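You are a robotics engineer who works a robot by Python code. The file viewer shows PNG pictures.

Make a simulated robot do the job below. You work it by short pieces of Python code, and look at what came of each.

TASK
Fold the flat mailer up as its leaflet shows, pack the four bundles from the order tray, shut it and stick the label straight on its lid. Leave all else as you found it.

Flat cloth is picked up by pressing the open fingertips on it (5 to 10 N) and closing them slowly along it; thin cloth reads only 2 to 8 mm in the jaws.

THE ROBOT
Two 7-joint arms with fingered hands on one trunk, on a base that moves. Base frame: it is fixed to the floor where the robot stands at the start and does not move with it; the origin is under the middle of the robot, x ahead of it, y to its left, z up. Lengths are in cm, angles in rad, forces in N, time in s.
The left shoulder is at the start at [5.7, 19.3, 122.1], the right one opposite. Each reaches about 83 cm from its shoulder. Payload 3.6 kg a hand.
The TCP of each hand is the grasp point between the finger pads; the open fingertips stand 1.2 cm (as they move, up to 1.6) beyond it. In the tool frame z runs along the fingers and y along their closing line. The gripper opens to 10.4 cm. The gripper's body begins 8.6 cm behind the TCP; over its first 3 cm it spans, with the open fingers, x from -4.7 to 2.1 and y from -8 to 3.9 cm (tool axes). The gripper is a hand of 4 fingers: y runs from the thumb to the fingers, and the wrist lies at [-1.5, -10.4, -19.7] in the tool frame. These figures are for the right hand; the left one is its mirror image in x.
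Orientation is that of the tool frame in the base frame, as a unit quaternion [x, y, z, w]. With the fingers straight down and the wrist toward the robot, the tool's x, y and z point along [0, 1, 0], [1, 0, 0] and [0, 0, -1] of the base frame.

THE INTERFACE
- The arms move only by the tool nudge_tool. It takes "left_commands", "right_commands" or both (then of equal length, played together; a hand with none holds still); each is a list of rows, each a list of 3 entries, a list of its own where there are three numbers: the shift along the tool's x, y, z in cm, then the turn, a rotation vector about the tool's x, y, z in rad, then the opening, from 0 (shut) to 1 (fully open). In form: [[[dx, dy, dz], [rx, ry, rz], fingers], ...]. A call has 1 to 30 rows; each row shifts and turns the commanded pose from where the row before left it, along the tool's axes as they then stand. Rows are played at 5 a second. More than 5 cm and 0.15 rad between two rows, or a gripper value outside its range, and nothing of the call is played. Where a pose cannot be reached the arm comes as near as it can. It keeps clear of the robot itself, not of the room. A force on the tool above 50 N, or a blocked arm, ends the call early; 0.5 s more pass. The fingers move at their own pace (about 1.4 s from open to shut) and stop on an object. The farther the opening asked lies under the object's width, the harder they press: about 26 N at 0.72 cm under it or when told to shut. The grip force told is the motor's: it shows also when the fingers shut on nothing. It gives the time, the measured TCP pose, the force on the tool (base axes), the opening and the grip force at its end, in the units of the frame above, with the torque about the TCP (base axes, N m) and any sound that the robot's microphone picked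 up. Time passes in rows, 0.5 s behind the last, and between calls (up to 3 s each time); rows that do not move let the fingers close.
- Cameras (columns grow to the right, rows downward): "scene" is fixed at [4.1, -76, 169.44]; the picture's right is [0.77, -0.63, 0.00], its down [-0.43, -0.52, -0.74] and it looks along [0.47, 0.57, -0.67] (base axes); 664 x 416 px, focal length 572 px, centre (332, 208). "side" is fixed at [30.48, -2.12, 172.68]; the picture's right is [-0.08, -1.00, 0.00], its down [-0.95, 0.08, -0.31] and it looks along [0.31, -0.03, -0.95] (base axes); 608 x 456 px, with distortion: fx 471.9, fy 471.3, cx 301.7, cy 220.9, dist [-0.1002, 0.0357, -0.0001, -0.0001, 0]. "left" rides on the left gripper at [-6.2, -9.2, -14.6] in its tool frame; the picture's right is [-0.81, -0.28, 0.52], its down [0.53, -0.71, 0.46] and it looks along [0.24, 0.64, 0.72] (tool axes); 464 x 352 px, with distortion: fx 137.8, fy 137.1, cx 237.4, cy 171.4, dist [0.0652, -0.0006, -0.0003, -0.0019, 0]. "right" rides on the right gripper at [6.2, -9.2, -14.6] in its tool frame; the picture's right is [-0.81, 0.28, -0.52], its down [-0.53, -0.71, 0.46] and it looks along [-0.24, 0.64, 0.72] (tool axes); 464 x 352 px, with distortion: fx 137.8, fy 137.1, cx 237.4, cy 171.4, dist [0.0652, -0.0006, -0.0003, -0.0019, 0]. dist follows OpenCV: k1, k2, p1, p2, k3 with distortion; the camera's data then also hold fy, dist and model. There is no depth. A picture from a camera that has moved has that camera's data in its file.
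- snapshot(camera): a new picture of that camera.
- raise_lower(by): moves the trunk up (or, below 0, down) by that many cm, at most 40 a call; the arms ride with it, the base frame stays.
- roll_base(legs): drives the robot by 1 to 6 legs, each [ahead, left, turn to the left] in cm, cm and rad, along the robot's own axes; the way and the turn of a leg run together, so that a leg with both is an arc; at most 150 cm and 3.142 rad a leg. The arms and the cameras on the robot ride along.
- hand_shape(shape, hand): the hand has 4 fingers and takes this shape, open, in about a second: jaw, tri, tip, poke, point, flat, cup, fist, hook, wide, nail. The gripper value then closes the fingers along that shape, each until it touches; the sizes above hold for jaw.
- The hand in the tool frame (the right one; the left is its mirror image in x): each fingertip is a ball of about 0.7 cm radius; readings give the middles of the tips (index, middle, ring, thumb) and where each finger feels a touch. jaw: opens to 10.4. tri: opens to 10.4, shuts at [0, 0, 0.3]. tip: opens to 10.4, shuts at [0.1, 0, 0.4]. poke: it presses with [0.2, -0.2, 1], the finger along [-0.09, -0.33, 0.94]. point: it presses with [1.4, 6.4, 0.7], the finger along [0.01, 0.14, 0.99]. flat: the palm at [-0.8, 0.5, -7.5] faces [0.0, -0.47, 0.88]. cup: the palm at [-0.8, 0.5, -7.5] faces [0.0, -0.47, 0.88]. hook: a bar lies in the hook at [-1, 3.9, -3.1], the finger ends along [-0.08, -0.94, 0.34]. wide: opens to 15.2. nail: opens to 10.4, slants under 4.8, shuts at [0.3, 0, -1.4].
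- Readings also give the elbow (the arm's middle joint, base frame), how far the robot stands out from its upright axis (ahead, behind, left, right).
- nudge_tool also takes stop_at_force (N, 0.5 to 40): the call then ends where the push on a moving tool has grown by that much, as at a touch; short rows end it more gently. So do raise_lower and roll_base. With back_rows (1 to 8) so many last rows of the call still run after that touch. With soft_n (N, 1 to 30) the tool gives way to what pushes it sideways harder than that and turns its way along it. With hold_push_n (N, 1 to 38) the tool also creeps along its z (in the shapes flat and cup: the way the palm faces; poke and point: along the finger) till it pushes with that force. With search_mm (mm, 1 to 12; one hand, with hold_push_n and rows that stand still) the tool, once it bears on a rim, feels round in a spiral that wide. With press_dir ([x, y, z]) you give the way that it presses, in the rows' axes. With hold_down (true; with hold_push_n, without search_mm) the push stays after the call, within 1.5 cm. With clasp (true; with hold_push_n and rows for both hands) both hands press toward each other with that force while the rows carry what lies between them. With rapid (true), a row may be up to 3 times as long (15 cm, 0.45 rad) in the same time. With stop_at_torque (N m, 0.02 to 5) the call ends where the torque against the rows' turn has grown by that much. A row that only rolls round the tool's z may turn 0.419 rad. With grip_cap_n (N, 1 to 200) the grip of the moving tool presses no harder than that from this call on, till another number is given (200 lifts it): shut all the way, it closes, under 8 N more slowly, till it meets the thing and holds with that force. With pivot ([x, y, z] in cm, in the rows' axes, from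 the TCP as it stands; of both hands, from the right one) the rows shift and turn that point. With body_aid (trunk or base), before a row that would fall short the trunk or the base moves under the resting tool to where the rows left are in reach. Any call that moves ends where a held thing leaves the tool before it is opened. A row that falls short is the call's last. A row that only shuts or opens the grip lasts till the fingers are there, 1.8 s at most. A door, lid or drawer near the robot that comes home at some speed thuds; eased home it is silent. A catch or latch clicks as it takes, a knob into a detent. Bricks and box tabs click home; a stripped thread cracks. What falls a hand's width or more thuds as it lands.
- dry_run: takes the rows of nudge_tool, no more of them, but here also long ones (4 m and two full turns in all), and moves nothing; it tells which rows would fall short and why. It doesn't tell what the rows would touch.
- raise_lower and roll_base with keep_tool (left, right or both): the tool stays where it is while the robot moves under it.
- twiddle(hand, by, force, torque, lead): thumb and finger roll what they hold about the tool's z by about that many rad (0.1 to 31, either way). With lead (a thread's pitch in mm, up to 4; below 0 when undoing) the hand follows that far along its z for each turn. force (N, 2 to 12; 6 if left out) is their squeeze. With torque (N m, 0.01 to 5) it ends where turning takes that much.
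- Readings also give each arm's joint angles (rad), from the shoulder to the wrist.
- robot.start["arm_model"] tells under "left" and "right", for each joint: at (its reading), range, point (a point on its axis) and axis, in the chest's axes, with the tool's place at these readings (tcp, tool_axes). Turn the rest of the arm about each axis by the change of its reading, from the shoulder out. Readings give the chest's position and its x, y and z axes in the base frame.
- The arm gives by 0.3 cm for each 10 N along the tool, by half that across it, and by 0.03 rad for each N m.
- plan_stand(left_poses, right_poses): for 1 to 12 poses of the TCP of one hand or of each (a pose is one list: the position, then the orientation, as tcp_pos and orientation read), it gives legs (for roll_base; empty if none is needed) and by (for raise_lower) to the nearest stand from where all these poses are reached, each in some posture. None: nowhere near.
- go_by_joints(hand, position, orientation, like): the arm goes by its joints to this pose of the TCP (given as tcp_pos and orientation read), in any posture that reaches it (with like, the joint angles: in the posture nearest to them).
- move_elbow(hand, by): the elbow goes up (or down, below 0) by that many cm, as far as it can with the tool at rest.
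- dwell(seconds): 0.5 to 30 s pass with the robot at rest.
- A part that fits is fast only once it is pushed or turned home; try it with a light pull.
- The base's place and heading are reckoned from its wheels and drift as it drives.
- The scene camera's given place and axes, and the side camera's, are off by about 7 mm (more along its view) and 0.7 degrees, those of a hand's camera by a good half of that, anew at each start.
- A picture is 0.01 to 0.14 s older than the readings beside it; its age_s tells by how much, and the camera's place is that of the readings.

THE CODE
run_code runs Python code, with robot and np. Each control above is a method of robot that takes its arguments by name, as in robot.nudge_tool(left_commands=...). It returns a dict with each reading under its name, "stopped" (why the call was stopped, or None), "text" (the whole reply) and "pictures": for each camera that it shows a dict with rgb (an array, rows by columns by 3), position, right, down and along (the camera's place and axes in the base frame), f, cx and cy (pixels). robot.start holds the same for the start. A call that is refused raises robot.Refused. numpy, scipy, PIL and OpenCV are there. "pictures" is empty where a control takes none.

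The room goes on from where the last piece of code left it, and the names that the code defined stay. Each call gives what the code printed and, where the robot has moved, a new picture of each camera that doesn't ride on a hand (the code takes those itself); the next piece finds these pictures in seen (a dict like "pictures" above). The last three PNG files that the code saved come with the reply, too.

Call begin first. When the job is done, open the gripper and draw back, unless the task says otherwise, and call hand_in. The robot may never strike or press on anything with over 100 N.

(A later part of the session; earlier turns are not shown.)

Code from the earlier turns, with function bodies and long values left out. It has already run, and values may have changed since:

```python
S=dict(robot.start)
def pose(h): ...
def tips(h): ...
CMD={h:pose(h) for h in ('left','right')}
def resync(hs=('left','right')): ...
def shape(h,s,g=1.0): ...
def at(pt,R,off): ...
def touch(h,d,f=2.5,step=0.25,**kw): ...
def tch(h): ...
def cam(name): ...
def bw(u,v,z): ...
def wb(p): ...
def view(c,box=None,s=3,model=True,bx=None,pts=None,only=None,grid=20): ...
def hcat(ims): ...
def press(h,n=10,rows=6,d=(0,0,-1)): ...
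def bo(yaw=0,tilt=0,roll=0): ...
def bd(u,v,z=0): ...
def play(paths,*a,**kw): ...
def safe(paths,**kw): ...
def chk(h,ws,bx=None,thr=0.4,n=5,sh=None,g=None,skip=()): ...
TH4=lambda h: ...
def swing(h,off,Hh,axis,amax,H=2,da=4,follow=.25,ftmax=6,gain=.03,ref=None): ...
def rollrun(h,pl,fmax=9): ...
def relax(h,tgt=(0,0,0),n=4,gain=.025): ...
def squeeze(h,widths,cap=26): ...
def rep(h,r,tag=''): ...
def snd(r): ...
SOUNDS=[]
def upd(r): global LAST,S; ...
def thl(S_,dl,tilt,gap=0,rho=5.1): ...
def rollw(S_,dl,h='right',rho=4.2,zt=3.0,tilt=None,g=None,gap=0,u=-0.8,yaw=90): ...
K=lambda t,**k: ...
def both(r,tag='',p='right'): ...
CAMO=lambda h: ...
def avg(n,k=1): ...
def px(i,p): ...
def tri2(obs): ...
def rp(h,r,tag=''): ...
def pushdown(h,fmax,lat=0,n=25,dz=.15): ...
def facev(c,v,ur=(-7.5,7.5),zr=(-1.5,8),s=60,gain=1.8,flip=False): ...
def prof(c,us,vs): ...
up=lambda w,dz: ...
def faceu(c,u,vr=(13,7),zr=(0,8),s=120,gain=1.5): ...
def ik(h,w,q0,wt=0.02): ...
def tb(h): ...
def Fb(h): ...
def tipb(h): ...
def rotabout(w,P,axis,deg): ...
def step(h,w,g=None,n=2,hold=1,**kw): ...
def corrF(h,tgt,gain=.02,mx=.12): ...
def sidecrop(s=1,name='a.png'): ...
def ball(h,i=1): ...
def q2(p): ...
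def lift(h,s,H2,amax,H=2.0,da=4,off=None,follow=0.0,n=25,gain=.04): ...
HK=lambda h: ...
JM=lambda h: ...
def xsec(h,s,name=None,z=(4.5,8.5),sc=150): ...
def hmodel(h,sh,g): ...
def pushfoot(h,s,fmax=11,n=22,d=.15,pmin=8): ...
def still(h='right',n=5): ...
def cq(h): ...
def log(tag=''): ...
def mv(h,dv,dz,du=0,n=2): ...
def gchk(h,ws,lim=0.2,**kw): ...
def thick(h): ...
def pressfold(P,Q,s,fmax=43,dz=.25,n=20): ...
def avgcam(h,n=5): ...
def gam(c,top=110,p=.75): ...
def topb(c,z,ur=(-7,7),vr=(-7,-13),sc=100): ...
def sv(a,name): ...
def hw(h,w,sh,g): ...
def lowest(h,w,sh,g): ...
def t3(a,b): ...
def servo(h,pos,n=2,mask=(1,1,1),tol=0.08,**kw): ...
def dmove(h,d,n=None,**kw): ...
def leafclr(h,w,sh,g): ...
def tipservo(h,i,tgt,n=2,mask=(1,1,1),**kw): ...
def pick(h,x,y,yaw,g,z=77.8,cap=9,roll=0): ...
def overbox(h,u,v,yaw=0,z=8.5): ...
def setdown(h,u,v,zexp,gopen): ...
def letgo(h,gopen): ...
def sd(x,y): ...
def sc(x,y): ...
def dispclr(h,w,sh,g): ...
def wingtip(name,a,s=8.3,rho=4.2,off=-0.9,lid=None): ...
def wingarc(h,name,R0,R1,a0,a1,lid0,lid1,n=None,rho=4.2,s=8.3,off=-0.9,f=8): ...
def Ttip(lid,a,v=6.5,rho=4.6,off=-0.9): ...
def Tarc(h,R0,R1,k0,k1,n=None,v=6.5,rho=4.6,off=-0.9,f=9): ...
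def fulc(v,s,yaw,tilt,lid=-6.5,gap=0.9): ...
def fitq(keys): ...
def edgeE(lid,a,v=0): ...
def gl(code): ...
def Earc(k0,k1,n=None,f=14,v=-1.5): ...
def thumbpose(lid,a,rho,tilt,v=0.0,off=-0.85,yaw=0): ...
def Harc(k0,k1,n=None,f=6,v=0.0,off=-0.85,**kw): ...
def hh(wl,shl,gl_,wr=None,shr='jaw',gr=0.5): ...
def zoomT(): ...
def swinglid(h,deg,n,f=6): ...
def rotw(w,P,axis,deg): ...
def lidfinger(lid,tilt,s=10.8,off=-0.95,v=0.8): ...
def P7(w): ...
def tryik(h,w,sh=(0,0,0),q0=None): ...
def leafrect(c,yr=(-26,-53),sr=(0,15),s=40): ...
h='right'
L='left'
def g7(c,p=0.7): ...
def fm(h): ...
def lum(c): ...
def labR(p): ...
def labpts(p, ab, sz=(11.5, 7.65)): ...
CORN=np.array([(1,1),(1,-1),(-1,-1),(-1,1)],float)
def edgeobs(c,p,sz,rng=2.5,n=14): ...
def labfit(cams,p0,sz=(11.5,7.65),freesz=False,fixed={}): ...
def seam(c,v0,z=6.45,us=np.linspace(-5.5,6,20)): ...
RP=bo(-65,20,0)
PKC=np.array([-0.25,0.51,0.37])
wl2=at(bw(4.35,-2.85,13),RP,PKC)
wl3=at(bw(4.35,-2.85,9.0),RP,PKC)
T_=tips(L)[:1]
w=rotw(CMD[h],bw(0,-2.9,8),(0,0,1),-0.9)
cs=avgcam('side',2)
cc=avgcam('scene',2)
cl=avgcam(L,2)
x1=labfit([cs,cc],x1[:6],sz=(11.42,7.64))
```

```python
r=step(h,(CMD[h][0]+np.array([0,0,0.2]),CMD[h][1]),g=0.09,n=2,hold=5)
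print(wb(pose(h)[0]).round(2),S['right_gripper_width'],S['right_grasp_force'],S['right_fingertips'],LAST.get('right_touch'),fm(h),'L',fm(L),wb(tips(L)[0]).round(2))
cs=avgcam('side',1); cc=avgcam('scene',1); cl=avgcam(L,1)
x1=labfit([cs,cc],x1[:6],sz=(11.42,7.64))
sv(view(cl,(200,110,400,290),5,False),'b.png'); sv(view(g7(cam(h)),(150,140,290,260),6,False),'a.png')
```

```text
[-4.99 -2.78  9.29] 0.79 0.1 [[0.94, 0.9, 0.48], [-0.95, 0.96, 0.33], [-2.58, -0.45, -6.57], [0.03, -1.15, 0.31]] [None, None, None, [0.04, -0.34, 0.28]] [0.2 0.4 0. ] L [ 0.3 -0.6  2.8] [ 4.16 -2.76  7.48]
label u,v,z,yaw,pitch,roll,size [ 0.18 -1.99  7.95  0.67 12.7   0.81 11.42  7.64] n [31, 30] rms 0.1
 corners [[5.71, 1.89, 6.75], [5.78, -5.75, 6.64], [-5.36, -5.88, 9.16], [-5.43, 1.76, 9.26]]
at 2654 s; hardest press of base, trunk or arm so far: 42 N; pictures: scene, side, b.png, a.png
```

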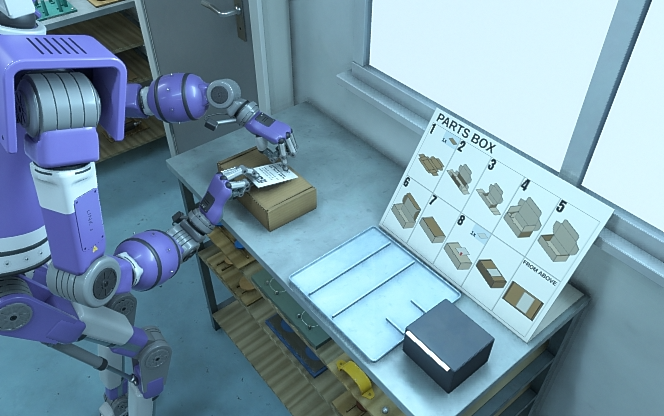

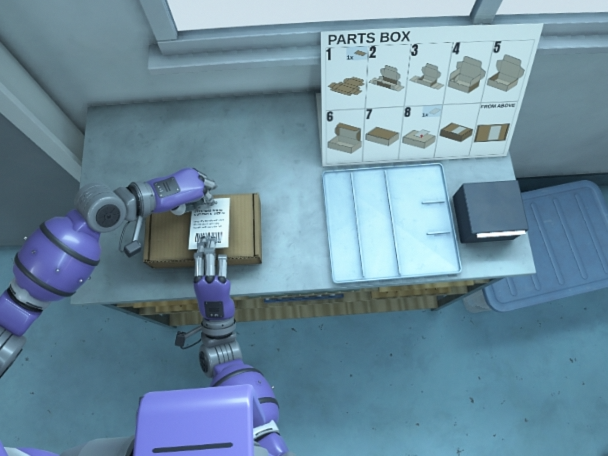

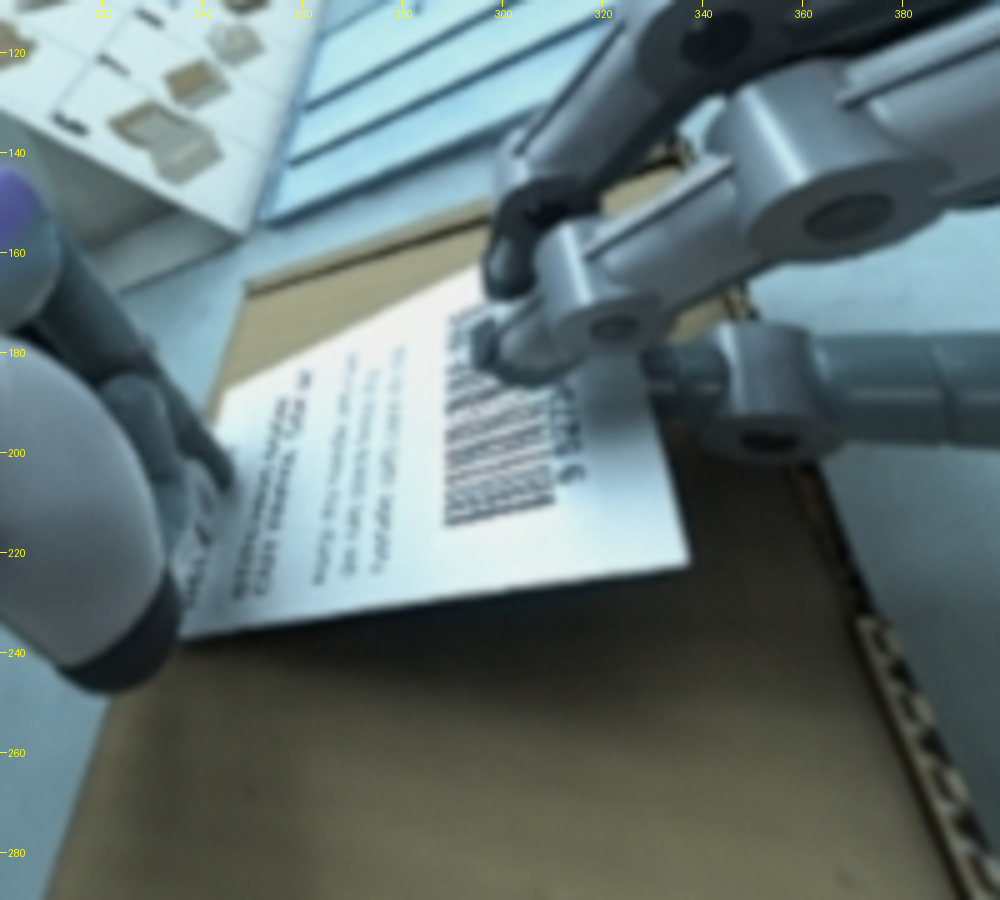

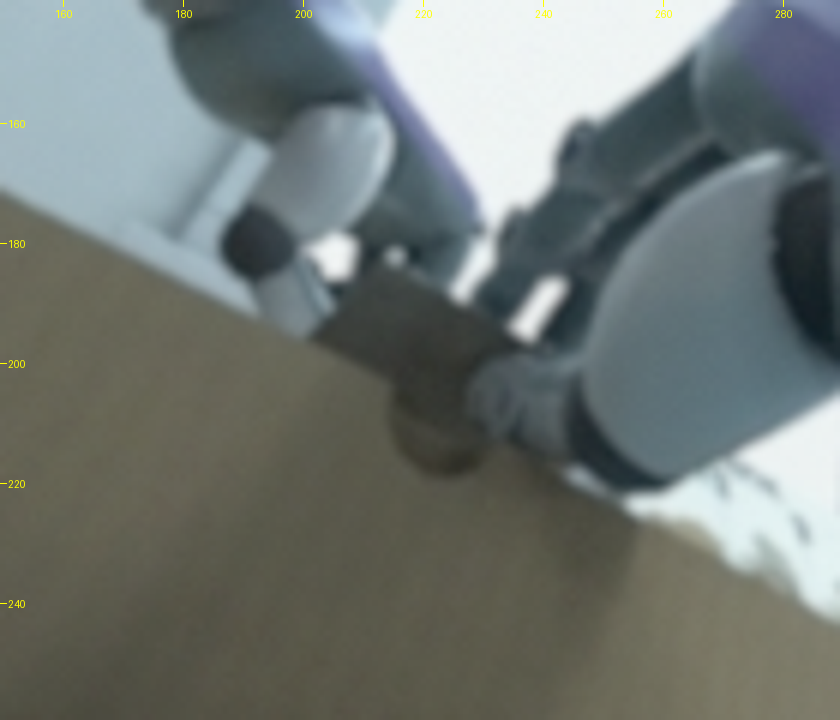

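```python
r=step(h,(CMD[h][0]+bd(-0.7,0,0),CMD[h][1]),n=4,hold=2)
print(wb(pose(h)[0]).round(2),LAST.get('right_touch'),fm(h),'L',fm(L),wb(tips(L)[0]).round(2))
x1=labfit([cam('side'),cam('scene')],x1[:6],sz=(11.42,7.64))
if abs(x1[0]-0.18)<0.25 and abs(x1[3]-0.6)<1.2:
    r=step(h,(CMD[h][0]+bd(-2.6,0,0),CMD[h][1]),n=10,hold=4)
    print(wb(pose(h)[0]).round(2),LAST.get('right_touch'),fm(h),'L',fm(L),wb(tips(L)[0]).round(2))
cs=avgcam('side',2); cc=avgcam('scene',2); cl=avgcam(L,2)
sv(hcat([view(cs,(165,185,245,265),7,False,grid=10),view(cc,(235,140,315,220),7,False,grid=10)]),'a.png')
sv(view(cl,(200,110,400,290),5,False),'b.png')
try: x2=labfit([cs,cc],[0.05,-2,6.65,0.6,0,0.5],sz=(11.42,7.64))
except Exception as e: print(e)
```

```text
[-5.68 -2.67  9.36] [None, None, None, [-0.01, -0.41, 0.25]] [ 0.   0.2 -0.1] L [ 0.4 -0.7  3.5] [ 4.1  -2.62  7.43]
label u,v,z,yaw,pitch,roll,size [ 0.07 -1.96  7.92  1.01 12.4   0.84 11.42  7.64] n [31, 30] rms 0.12
 corners [[5.6, 1.96, 6.75], [5.71, -5.68, 6.64], [-5.45, -5.88, 9.09], [-5.56, 1.76, 9.2]]
[-8.47 -2.87  9.45] None [-0.2 -0.1 -0. ] L [-0.3  0.8  2.6] [ 4.17 -2.7   7.16]
label u,v,z,yaw,pitch,roll,size [-0.15 -1.89  6.52  0.61 -1.85  0.34 11.42  7.64] n [40, 37] rms 0.31
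 corners [[5.52, 1.98, 6.73], [5.6, -5.65, 6.68], [-5.81, -5.77, 6.32], [-5.89, 1.86, 6.36]]
at 2658 s; hardest press of base, trunk or arm so far: 42 N; pictures: scene, side, a.png, b.png
```

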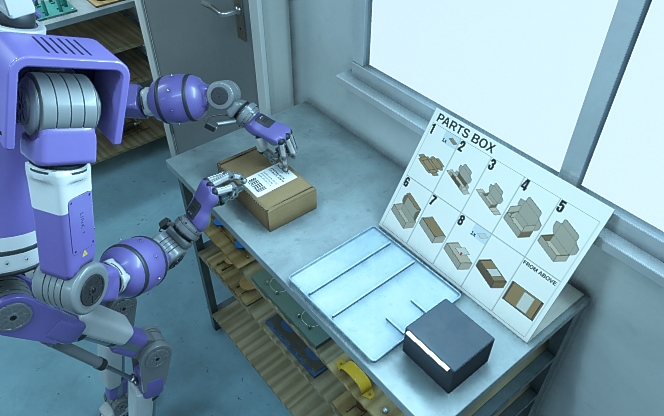

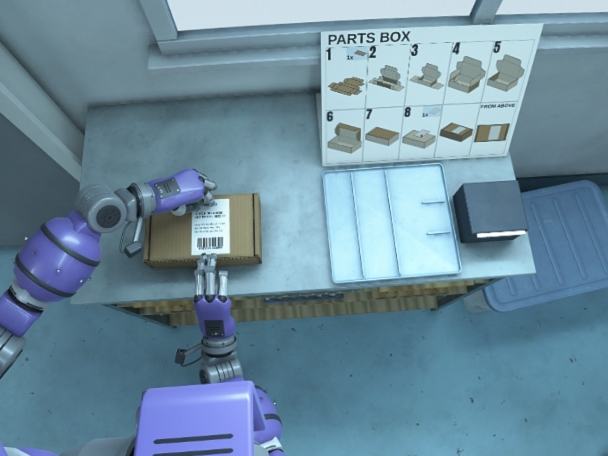

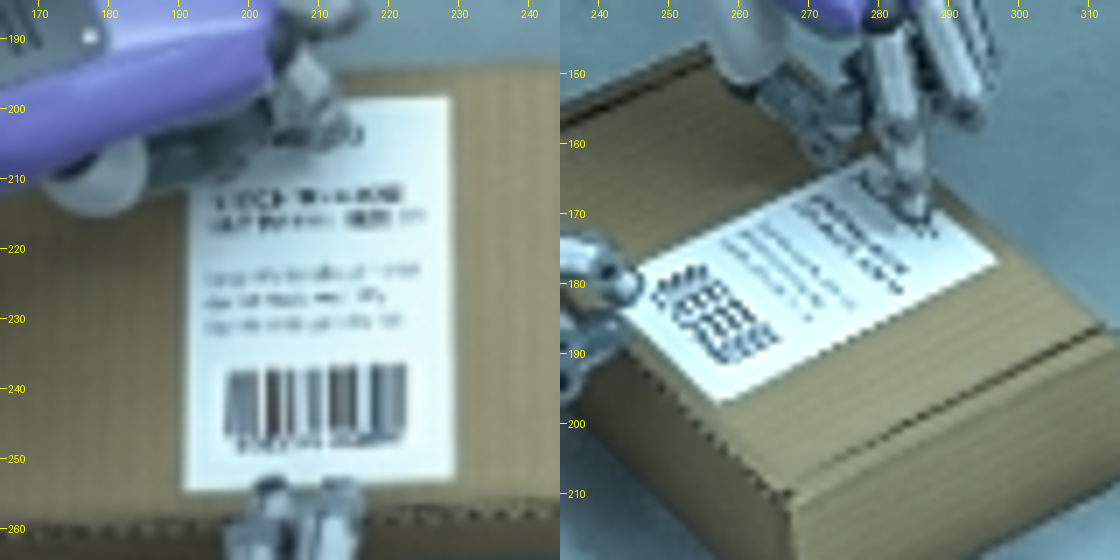

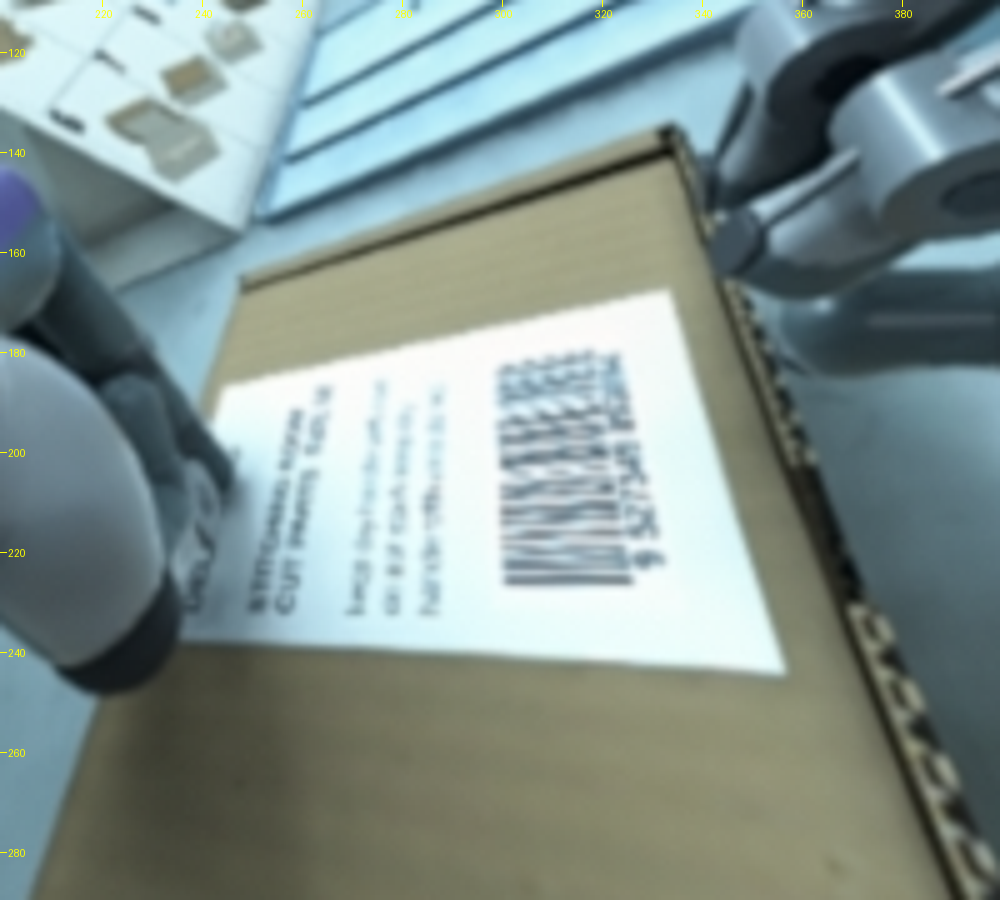

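```python
r=step(h,(CMD[h][0]+bd(-4,-2,2.5),CMD[h][1]),n=4,hold=1)
r=press(L,8,rows=14); print('far',wb(tips(L)[0]).round(2),fm(L))
def liftL(dz=1.3): 
    resync([L]); return step(L,(CMD[L][0]+np.array([0,0,dz]),CMD[L][1]),n=4,hold=1)
def spot(u,v,n=7,rows=16):
    # u,v in the fixed-camera box frame
    w=at(bw(u-0.25,v-0.95,8.5),RP,PKC); safe({L:[w]},step=1.5,hold=1)
    touch(L,(0,0,-2.0),f=1.5,step=0.3); a=wb(tips(L)[0]).round(2)
    r=press(L,n,rows=rows); print((u,v),'touch',a,'pressed',wb(tips(L)[0]).round(2),fm(L),r['stopped'])
    c=cam(L); liftL(); return c
liftL()
c1=spot(0,-1.9,8)
cs=avgcam('side',2); cc=avgcam('scene',2); cl=avgcam(L,2)
x2=labfit([cs,cc],x2[:6],sz=(11.42,7.64))
sv(hcat([view(c,(200,100,420,300),3,False) for c in (c1,cl)]),'b.png'); print(SOUNDS)
```

```text
far [ 3.88 -2.51  7.11] [ 0.8 -0.6  7.5]
(0, -1.9) touch [-0.14 -2.26  7.17] pressed [-0.11 -2.27  7.15] [-0.6  1.4  7.6] None
label u,v,z,yaw,pitch,roll,size [-0.15 -1.89  6.44  0.64 -2.48  0.17 11.42  7.64] n [37, 48] rms 0.1
 corners [[5.51, 1.99, 6.7], [5.6, -5.65, 6.68], [-5.81, -5.78, 6.18], [-5.9, 1.86, 6.21]]
[]
at 2672 s; hardest press of base, trunk or arm so far: 42 N; pictures: scene, side, b.png
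```

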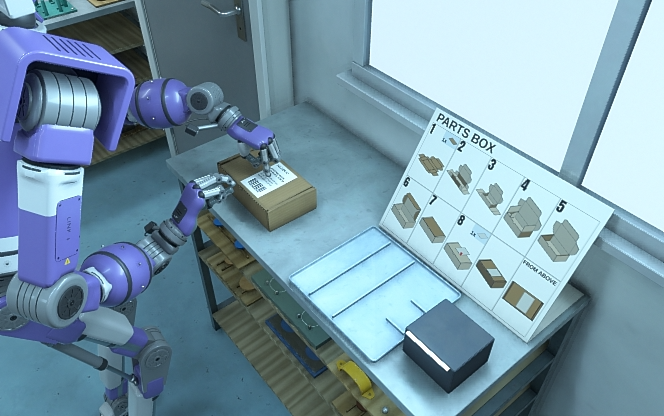

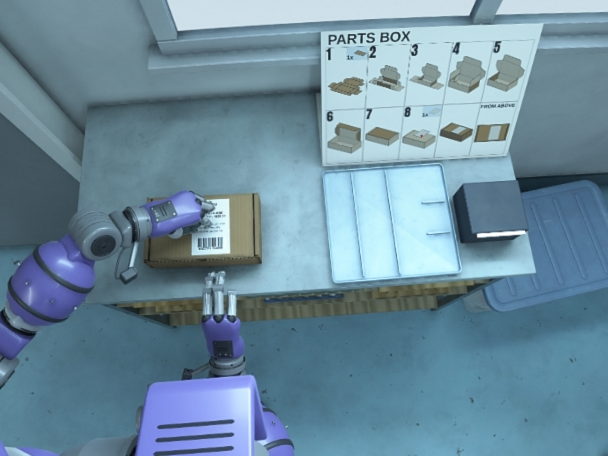

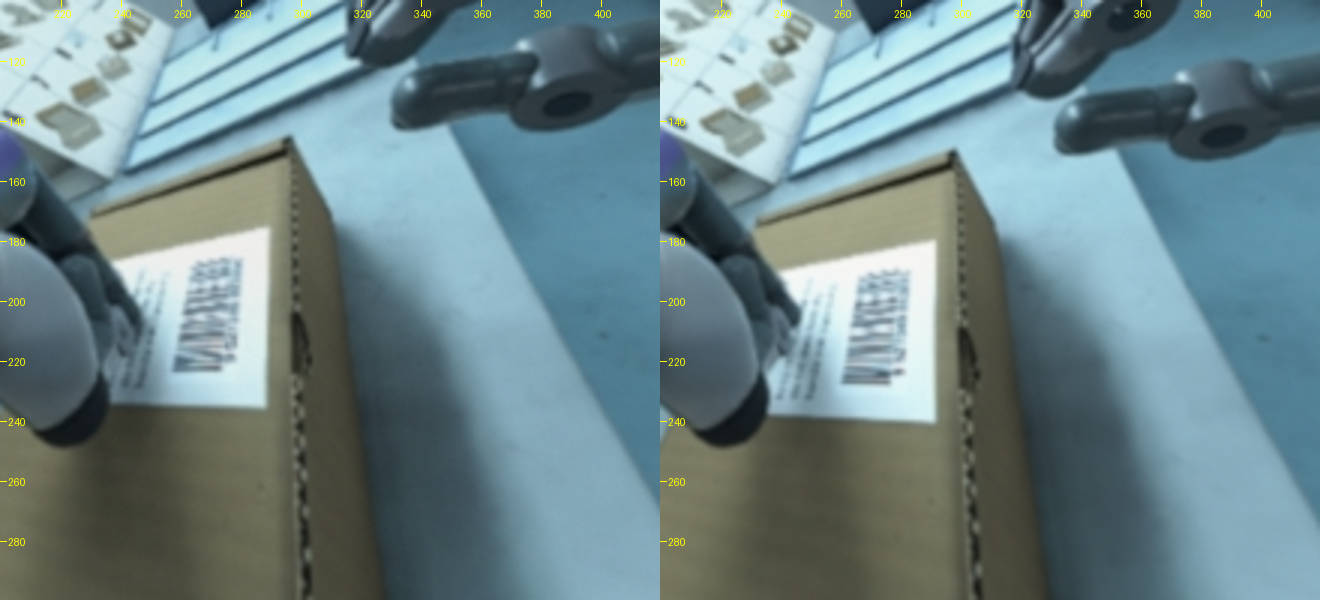

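```python
for (u,v) in ((4.3,-4.6),(4.3,0.9),(0,0.9),(0,-4.6),(-4.4,-4.6),(-4.4,-1.9),(-4.4,0.9)):
    c1=spot(u,v-0.3,6,rows=12)
w=at(bw(-1,6,15),RP,PKC); safe({L:[(CMD[L][0]+np.array([0,0,4.]),CMD[L][1]),w]},hold=2)
cs=avgcam('side',3); cc=avgcam('scene',3); cl=avgcam(L,3)
x2=labfit([cs,cc],x2[:6],sz=(11.42,7.64)); print('seams',seam(cs,10.4,us=np.linspace(-5.5,-1,10)),seam(cs,-10.4))
sv(hcat([view(cs,(135,180,275,280),5,False,grid=20),view(cc,(205,130,330,235),5,False,grid=20)]),'a.png')
sv(view(cl,(170,90,430,330),4.5,False),'b.png'); print(SOUNDS)
```

```text
(4.3, -4.8999999999999995) touch [ 3.7  -5.48  7.29] pressed [ 3.65 -5.53  7.25] [-0.3  0.9  5.6] None
(4.3, 0.6000000000000001) touch [ 4.02 -0.03  7.22] pressed [4.03 0.03 7.06] [-0.4  0.6  5.6] None
(0, 0.6000000000000001) touch [-0.55  0.28  7.03] pressed [-0.5   0.19  7.18] [-0.9  1.4  5.7] None
(0, -4.8999999999999995) touch [-0.23 -5.41  7.15] pressed [-0.23 -5.52  6.97] [-1.1  1.6  5.3] None
(-4.4, -4.8999999999999995) touch [-4.8  -5.69  6.77] pressed [-4.96 -5.5   6.74] [ 0.6 -1.2  5.5] None
(-4.4, -2.1999999999999997) touch [-4.81 -2.58  6.94] pressed [-4.72 -2.5   6.94] [-1.2  0.7  5.6] None
(-4.4, 0.6000000000000001) touch [-5.   -0.05  6.9 ] pressed [-4.96 -0.18  6.84] [-1.5  1.5  5.7] None
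label u,v,z,yaw,pitch,roll,size [-0.16 -1.93  6.48  0.6  -2.46  0.36 11.42  7.63] n [56, 56] rms 0.11
 corners [[5.5, 1.95, 6.75], [5.58, -5.68, 6.7], [-5.82, -5.8, 6.21], [-5.91, 1.83, 6.26]]
seams (10.34, 0.47) (-10.58, 0.36)
[]
at 2719 s; hardest press of base, trunk or arm so far: 42 N; pictures: scene, side, a.png, b.png
```

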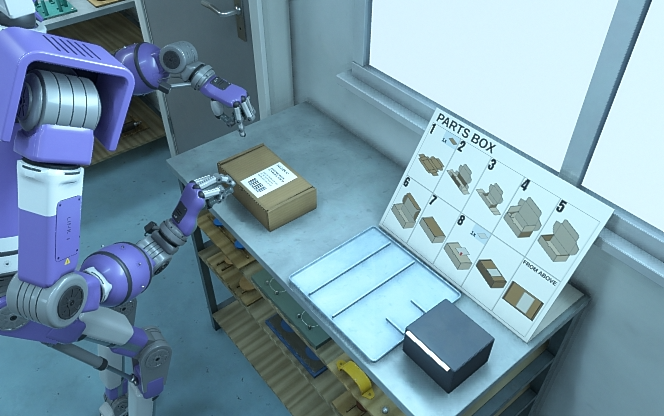

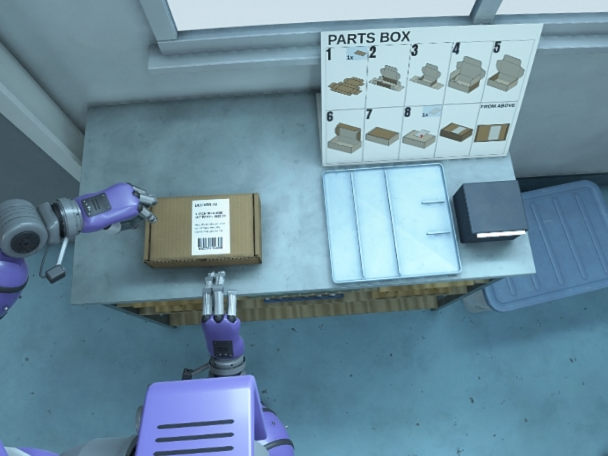

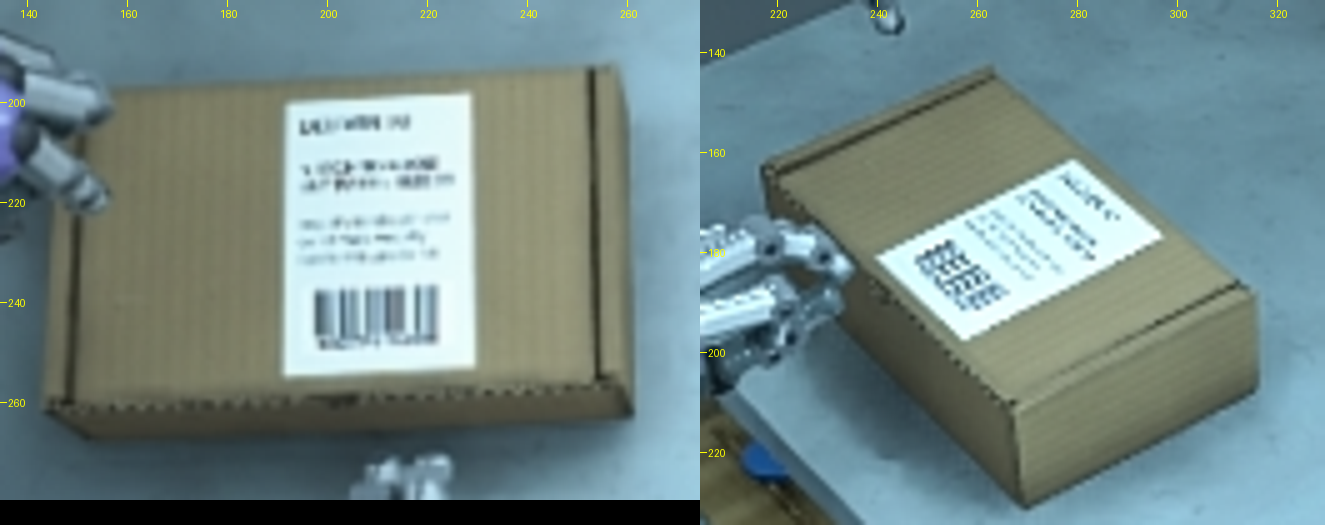

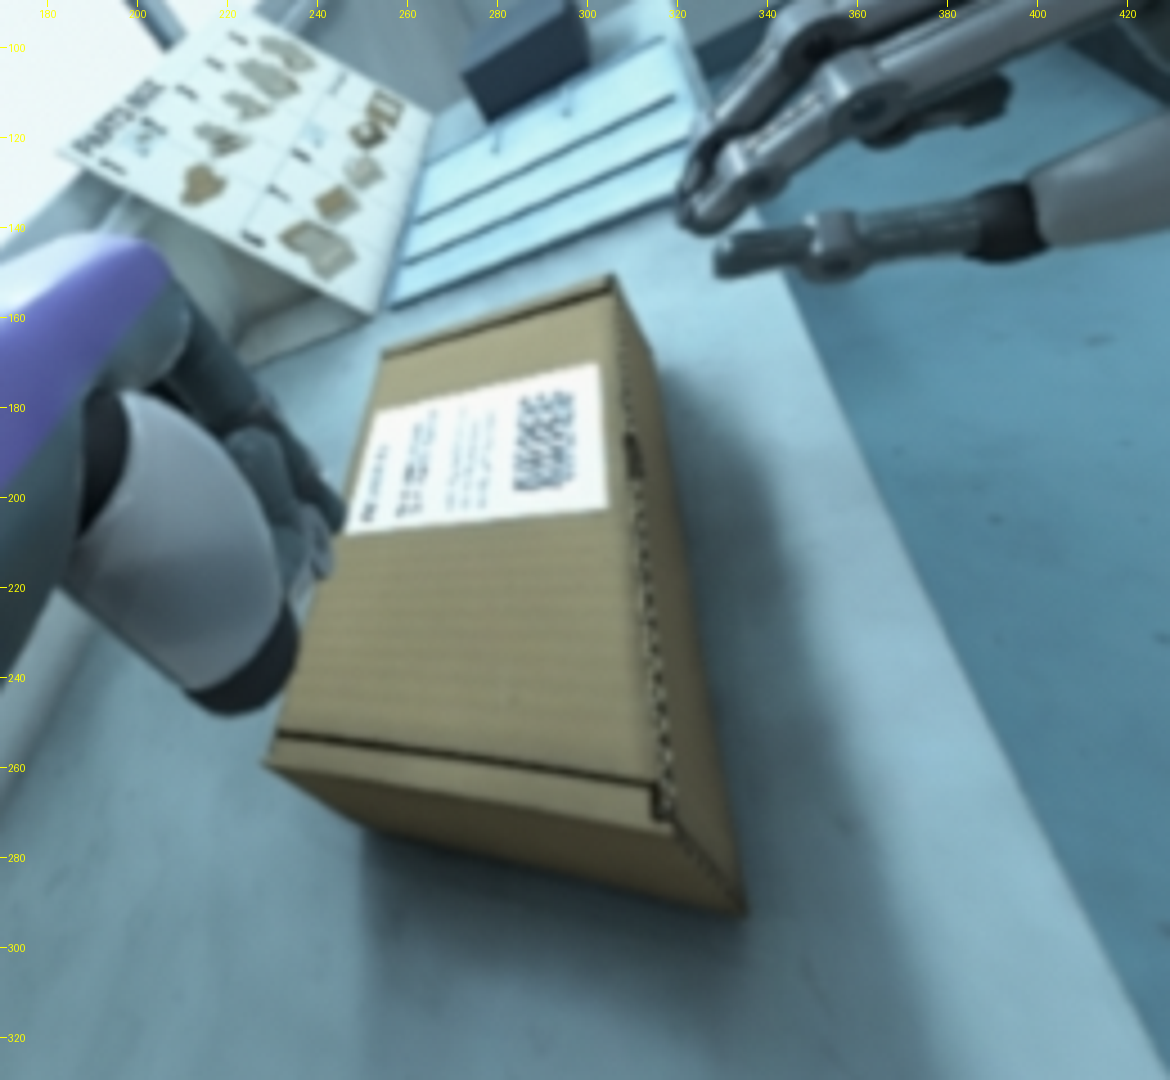

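```python
PKR=np.array([0.25,0.51,0.37]); RQ=bo(25,25,0)
wa=(CMD[h][0]+bd(0,-6,5),bo(10,65,0)); wb_=at(bw(-2,-11.6,12),RQ,PKR); wc=at(bw(-0.3,-11.6,8.6),RQ,PKR)
print([tryik(h,k) for k in (wa,wb_,wc)])
print(hh(at(bw(-0.25,-2.85,7.1),RP,PKC),'poke',0,wc,'poke',0))
print(play({h:[wa,wb_,wc]},dry=True)); print(chk(h,[wa,wb_,wc],sh='poke',g=0,thr=1.5))
```

```text
[(array([-0.45,  0.57, -0.13,  2.22,  0.83,  0.59, -0.54]), np.float64(0.001), 'elb', array([  1., -10., 103.]), 'wr', array([26.,  1., 92.]), 'marg', 0.3), (array([ 0.06,  0.78, -0.04,  2.2 ,  0.65, -0.6 ,  0.08]), np.float64(0.002), 'elb', array([ 15., -15., 101.]), 'wr', array([ 42.,  -4., 102.]), 'marg', 0.32), (array([ 0.14,  0.75, -0.12,  2.06,  0.66, -0.52,  0.01]), np.float64(0.001), 'elb', array([ 16., -14.,  99.]), 'wr', array([43., -5., 98.]), 'marg', 0.46)]
(6.3, 'index', 'index')
every row is in reach
right fingertips at the last pose, as now bent (base frame): [[60.2, 5.0, 85.0], [60.9, 3.4, 85.0], [57.6, 0.3, 89.6], [58.6, 3.4, 84.1]]
{'SR-index': (1.2, 2), 'MR-index': (1.2, 2)}
at 2719 s; hardest press of base, trunk or arm so far: 42 N; pictures: scene, side
```

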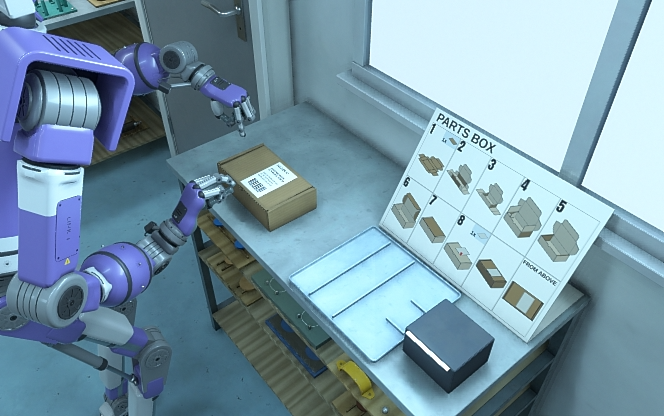

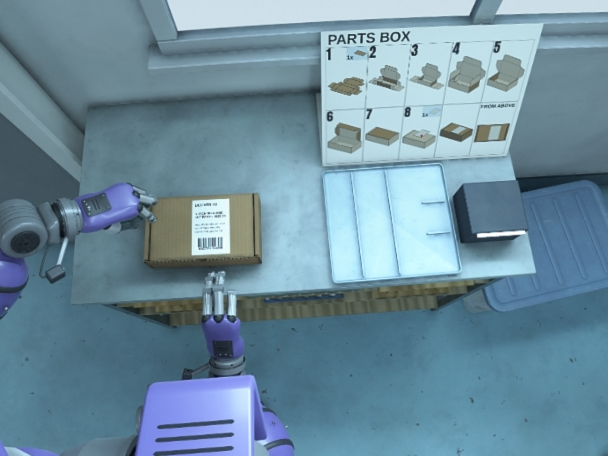

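```python
safe({h:[wa]}); shape(h,'poke',0.0)
wb_=at(bw(-2,-9.8,12),RQ,PKR); wc=at(bw(0.8,-9.8,8.6),RQ,PKR)
safe({h:[wb_,wc]},hold=2,step=2); touch(h,(0,0,-2.0),f=1.5,step=0.3); press(h,7,rows=12); print('R',wb(tips(h)[0]).round(2),fm(h))
w=at(bw(-0.25,-2.6,8.6),RP,PKC); safe({L:[at(bw(-0.25,-2.6,12),RP,PKC),w]},step=2,hold=1)
touch(L,(0,0,-2.0),f=1.2,step=0.3); r=press(L,2,rows=10); print('L',wb(tips(L)[0]).round(2),Fb(L))
xa=labfit([cam('side'),cam('scene')],x2[:6],sz=(11.42,7.64))
R_=CMD[L][1]; d=[float(k) for k in R_.inv().apply(bd(0,-0.1,0))]; pdn=[float(k) for k in R_.inv().apply([0,0,-1])]
for i in range(3):
    r=upd(robot.nudge_tool(left_commands=[[d,[0,0,0],0.0]]*3+[[[0,0,0],[0,0,0],0.0]]*3,hold_push_n=2,press_dir=pdn)); CMD[L]=pose(L)
    print('L',wb(tips(L)[0]).round(2),fm(L),'R',fm(h))
    xb=labfit([cam('side'),cam('scene')],x2[:6],sz=(11.42,7.64))
    if abs(xb[1]-xa[1])>0.25 or np.linalg.norm(fm(L)[:2])>4: break
liftL(3); resync([h]); step(h,(CMD[h][0]+np.array([0,0,3.]),CMD[h][1]),n=4,hold=1)
safe({L:[at(bw(-2,14,17),RP,PKC)],h:[at(bw(-4,-19,16),RQ,PKR)]},hold=2)
cs=avgcam('side',3); cc=avgcam('scene',3)
x3=labfit([cs,cc],x2[:6],sz=(11.42,7.64)); print('seams',seam(cs,10.4),seam(cs,-10.4),SOUNDS)
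sv(hcat([view(cs,(135,180,275,280),5,False,grid=20),view(cc,(205,130,330,235),5,False,grid=20)]),'a.png')
```

```text
R [ 0.51 -9.95  6.98] [-1.4  0.   6.2]
L [-0.31 -2.05  7.12] [-0.3  1.1  2.7]
label u,v,z,yaw,pitch,roll,size [-0.5  -2.1   7.84  1.34  0.11 -1.31 11.42  7.64] n [29, 4] rms 0.24
 corners [[5.12, 1.85, 7.74], [5.3, -5.79, 7.92], [-6.12, -6.06, 7.94], [-6.3, 1.58, 7.77]]
L [-0.56 -2.12  6.95] [0.2 0.4 1.8] R [-2.4  0.6  8.2]
label u,v,z,yaw,pitch,roll,size [-0.5  -2.11  7.86  1.35  0.38 -1.33 11.42  7.64] n [29, 6] rms 0.38
 corners [[5.12, 1.84, 7.73], [5.3, -5.79, 7.91], [-6.11, -6.06, 7.98], [-6.29, 1.57, 7.81]]
L [-0.27 -2.85  7.07] [-0.1  0.6  2.4] R [-0.4 -0.4  7.7]
label u,v,z,yaw,pitch,roll,size [-0.77 -2.22  8.76  1.61  1.75  1.39 11.42  7.64] n [28, 1] rms 0.08
 corners [[4.83, 1.76, 8.68], [5.04, -5.88, 8.5], [-6.37, -6.2, 8.85], [-6.58, 1.44, 9.03]]
L [-0.52 -2.74  7.1 ] [ 0.4 -0.4  2.3] R [-0.4  0.2  7.4]
label u,v,z,yaw,pitch,roll,size [-0.76 -2.21  8.63  1.56  1.58 -0.1  11.42  7.64] n [26, 1] rms 0.08
 corners [[4.85, 1.76, 8.47], [5.05, -5.87, 8.48], [-6.36, -6.18, 8.8], [-6.57, 1.45, 8.79]]
label u,v,z,yaw,pitch,roll,size [-0.03 -1.9   6.42  0.85 -3.18 -0.97 11.42  7.64] n [56, 9] rms 0.18
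 corners [[5.62, 2.01, 6.67], [5.72, -5.63, 6.8], [-5.67, -5.8, 6.17], [-5.78, 1.84, 6.04]]
seams (10.36, 0.84) (-10.56, 0.65) []
at 2744 s; hardest press of base, trunk or arm so far: 42 N; pictures: scene, side, a.png
```

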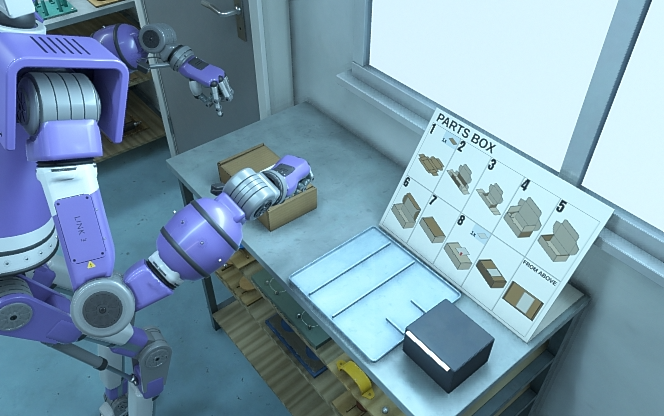

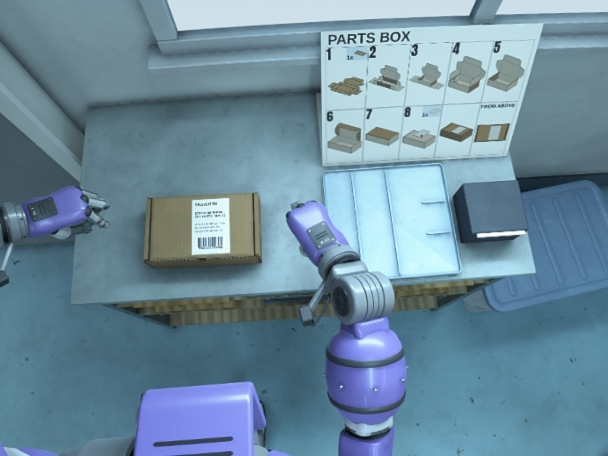

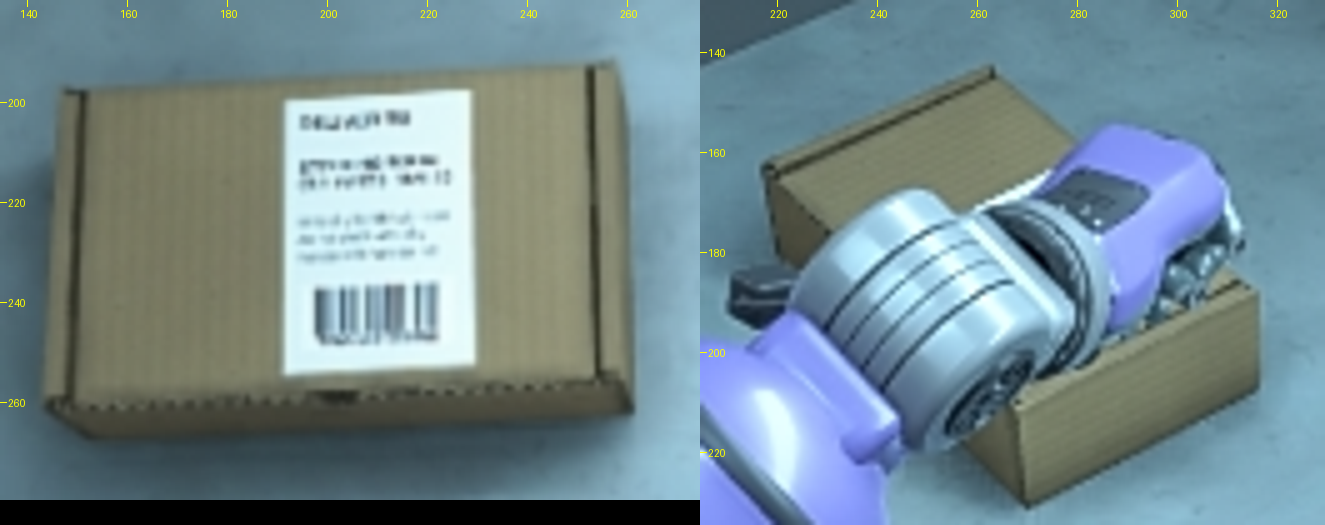

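```python
FX={2:6.48,4:-2.46,5:0.36}
def lab1():
    c=avgcam('side',2); x=labfit([c],x2[:6],sz=(11.42,7.64),fixed=FX); return x
x4=lab1()
RP2=bo(-65,45,0)
print(hh(at(bw(-0.25,-2.6,7.1),RP2,PKC),'poke',0,wc,'poke',0), chk(L,[at(bw(-0.25,-2.6,12),RP2,PKC),at(bw(-0.25,-2.6,7.2),RP2,PKC)],sh='poke',g=0,thr=2.0))
safe({h:[wb_,wc]},hold=2,step=2); touch(h,(0,0,-2.0),f=1.5,step=0.3); press(h,9,rows=12); print('R',wb(tips(h)[0]).round(2),fm(h))
safe({L:[at(bw(-0.25,-2.9,13),RP2,PKC),at(bw(-0.25,-2.9,8.6),RP2,PKC)]},step=2,hold=1)
touch(L,(0,0,-2.0),f=1.2,step=0.3); r=press(L,2,rows=10); print('L',wb(tips(L)[0]).round(2),fm(L),LAST.get('left_touch'))
xa=lab1()
R_=CMD[L][1]; d=[float(k) for k in R_.inv().apply(bd(0,-0.1,0))]; pdn=[float(k) for k in R_.inv().apply([0,0,-1])]
for i in range(4):
    r=upd(robot.nudge_tool(left_commands=[[d,[0,0,0],0.0]]*3+[[[0,0,0],[0,0,0],0.0]]*3,hold_push_n=2,press_dir=pdn)); CMD[L]=pose(L)
    print('L',wb(tips(L)[0]).round(2),fm(L),'R',fm(h))
    xb=lab1()
    if abs(xb[1]-xa[1])>0.25 or np.linalg.norm(fm(L)[:2])>3.5: break
sv(view(cam(L),(170,90,430,330),4.5,False),'b.png')
liftL(3); resync([h]); step(h,(CMD[h][0]+np.array([0,0,3.]),CMD[h][1]),n=4,hold=1)
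safe({L:[at(bw(-2,14,17),RP,PKC)],h:[at(bw(-4,-19,16),RQ,PKR)]},hold=2)
cs=avgcam('side',3); x3=lab1(); print('seams',seam(cs,10.4),seam(cs,-10.4),SOUNDS)
sv(view(cs,(135,180,275,280),7,False,grid=20),'a.png')
```

```text
label u,v,z,yaw,pitch,roll,size [-0.05 -1.91  6.48  0.96 -2.46  0.36 11.42  7.62] n [56] rms 0.14
 corners [[5.59, 1.99, 6.75], [5.72, -5.63, 6.7], [-5.68, -5.82, 6.21], [-5.81, 1.8, 6.26]]
(6.4, 'mid', 'index') {'Lid-index': (-0.1, 1), 'Lid-thumb': (0.6, 1), 'F-thumb': (1.9, 1), 'T-thumb': (1.7, 1)}
R [  0.7  -10.03   7.01] [-1.2 -0.6  8.4]
L [-0.45 -2.53  6.84] [0.1 0.2 1.8] [[-0.22, -0.49, 0.76], None, None, None]
label u,v,z,yaw,pitch,roll,size [ 0.   -1.86  6.48  1.06 -2.46  0.36 11.42  7.64] n [38] rms 0.09
 corners [[5.63, 2.06, 6.75], [5.78, -5.58, 6.7], [-5.63, -5.79, 6.21], [-5.77, 1.85, 6.26]]
L [-0.43 -2.66  6.94] [0.7 1.  3.2] R [-0.2 -0.1  9. ]
label u,v,z,yaw,pitch,roll,size [ 0.   -1.87  6.48  1.06 -2.46  0.36 11.42  7.64] n [37] rms 0.09
 corners [[5.63, 2.06, 6.75], [5.78, -5.58, 6.7], [-5.63, -5.79, 6.21], [-5.78, 1.85, 6.26]]
L [-0.34 -3.18  6.9 ] [-0.3  0.3  0.9] R [-0.   0.   8.3]
label u,v,z,yaw,pitch,roll,size [ 0.   -1.86  6.48  1.07 -2.46  0.36 11.42  7.64] n [37] rms 0.08
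 corners [[5.63, 2.06, 6.75], [5.78, -5.58, 6.7], [-5.63, -5.79, 6.21], [-5.77, 1.85, 6.26]]
L [-0.29 -3.32  6.75] [0.7 0.7 2.7] R [ 0.1 -0.5  9.1]
label u,v,z,yaw,pitch,roll,size [-0.   -1.86  6.48  1.07 -2.46  0.36 11.42  7.64] n [33] rms 0.09
 corners [[5.63, 2.06, 6.75], [5.78, -5.58, 6.7], [-5.63, -5.79, 6.21], [-5.78, 1.85, 6.26]]
L [-0.66 -3.36  6.91] [ 0.9 -1.1  3.2] R [-0.4  0.3  9.2]
label u,v,z,yaw,pitch,roll,size [-0.   -1.86  6.48  1.08 -2.46  0.36 11.42  7.64] n [33] rms 0.1
 corners [[5.63, 2.06, 6.75], [5.77, -5.57, 6.7], [-5.64, -5.79, 6.21], [-5.78, 1.85, 6.26]]
label u,v,z,yaw,pitch,roll,size [ 0.01 -1.9   6.48  1.   -2.46  0.36 11.42  7.61] n [56] rms 0.17
 corners [[5.64, 2.0, 6.75], [5.78, -5.61, 6.7], [-5.63, -5.81, 6.21], [-5.77, 1.8, 6.26]]
seams (10.38, 1.1) (-10.54, 0.82) []
at 2769 s; hardest press of base, trunk or arm so far: 42 N; pictures: scene, side, b.png, a.png
```

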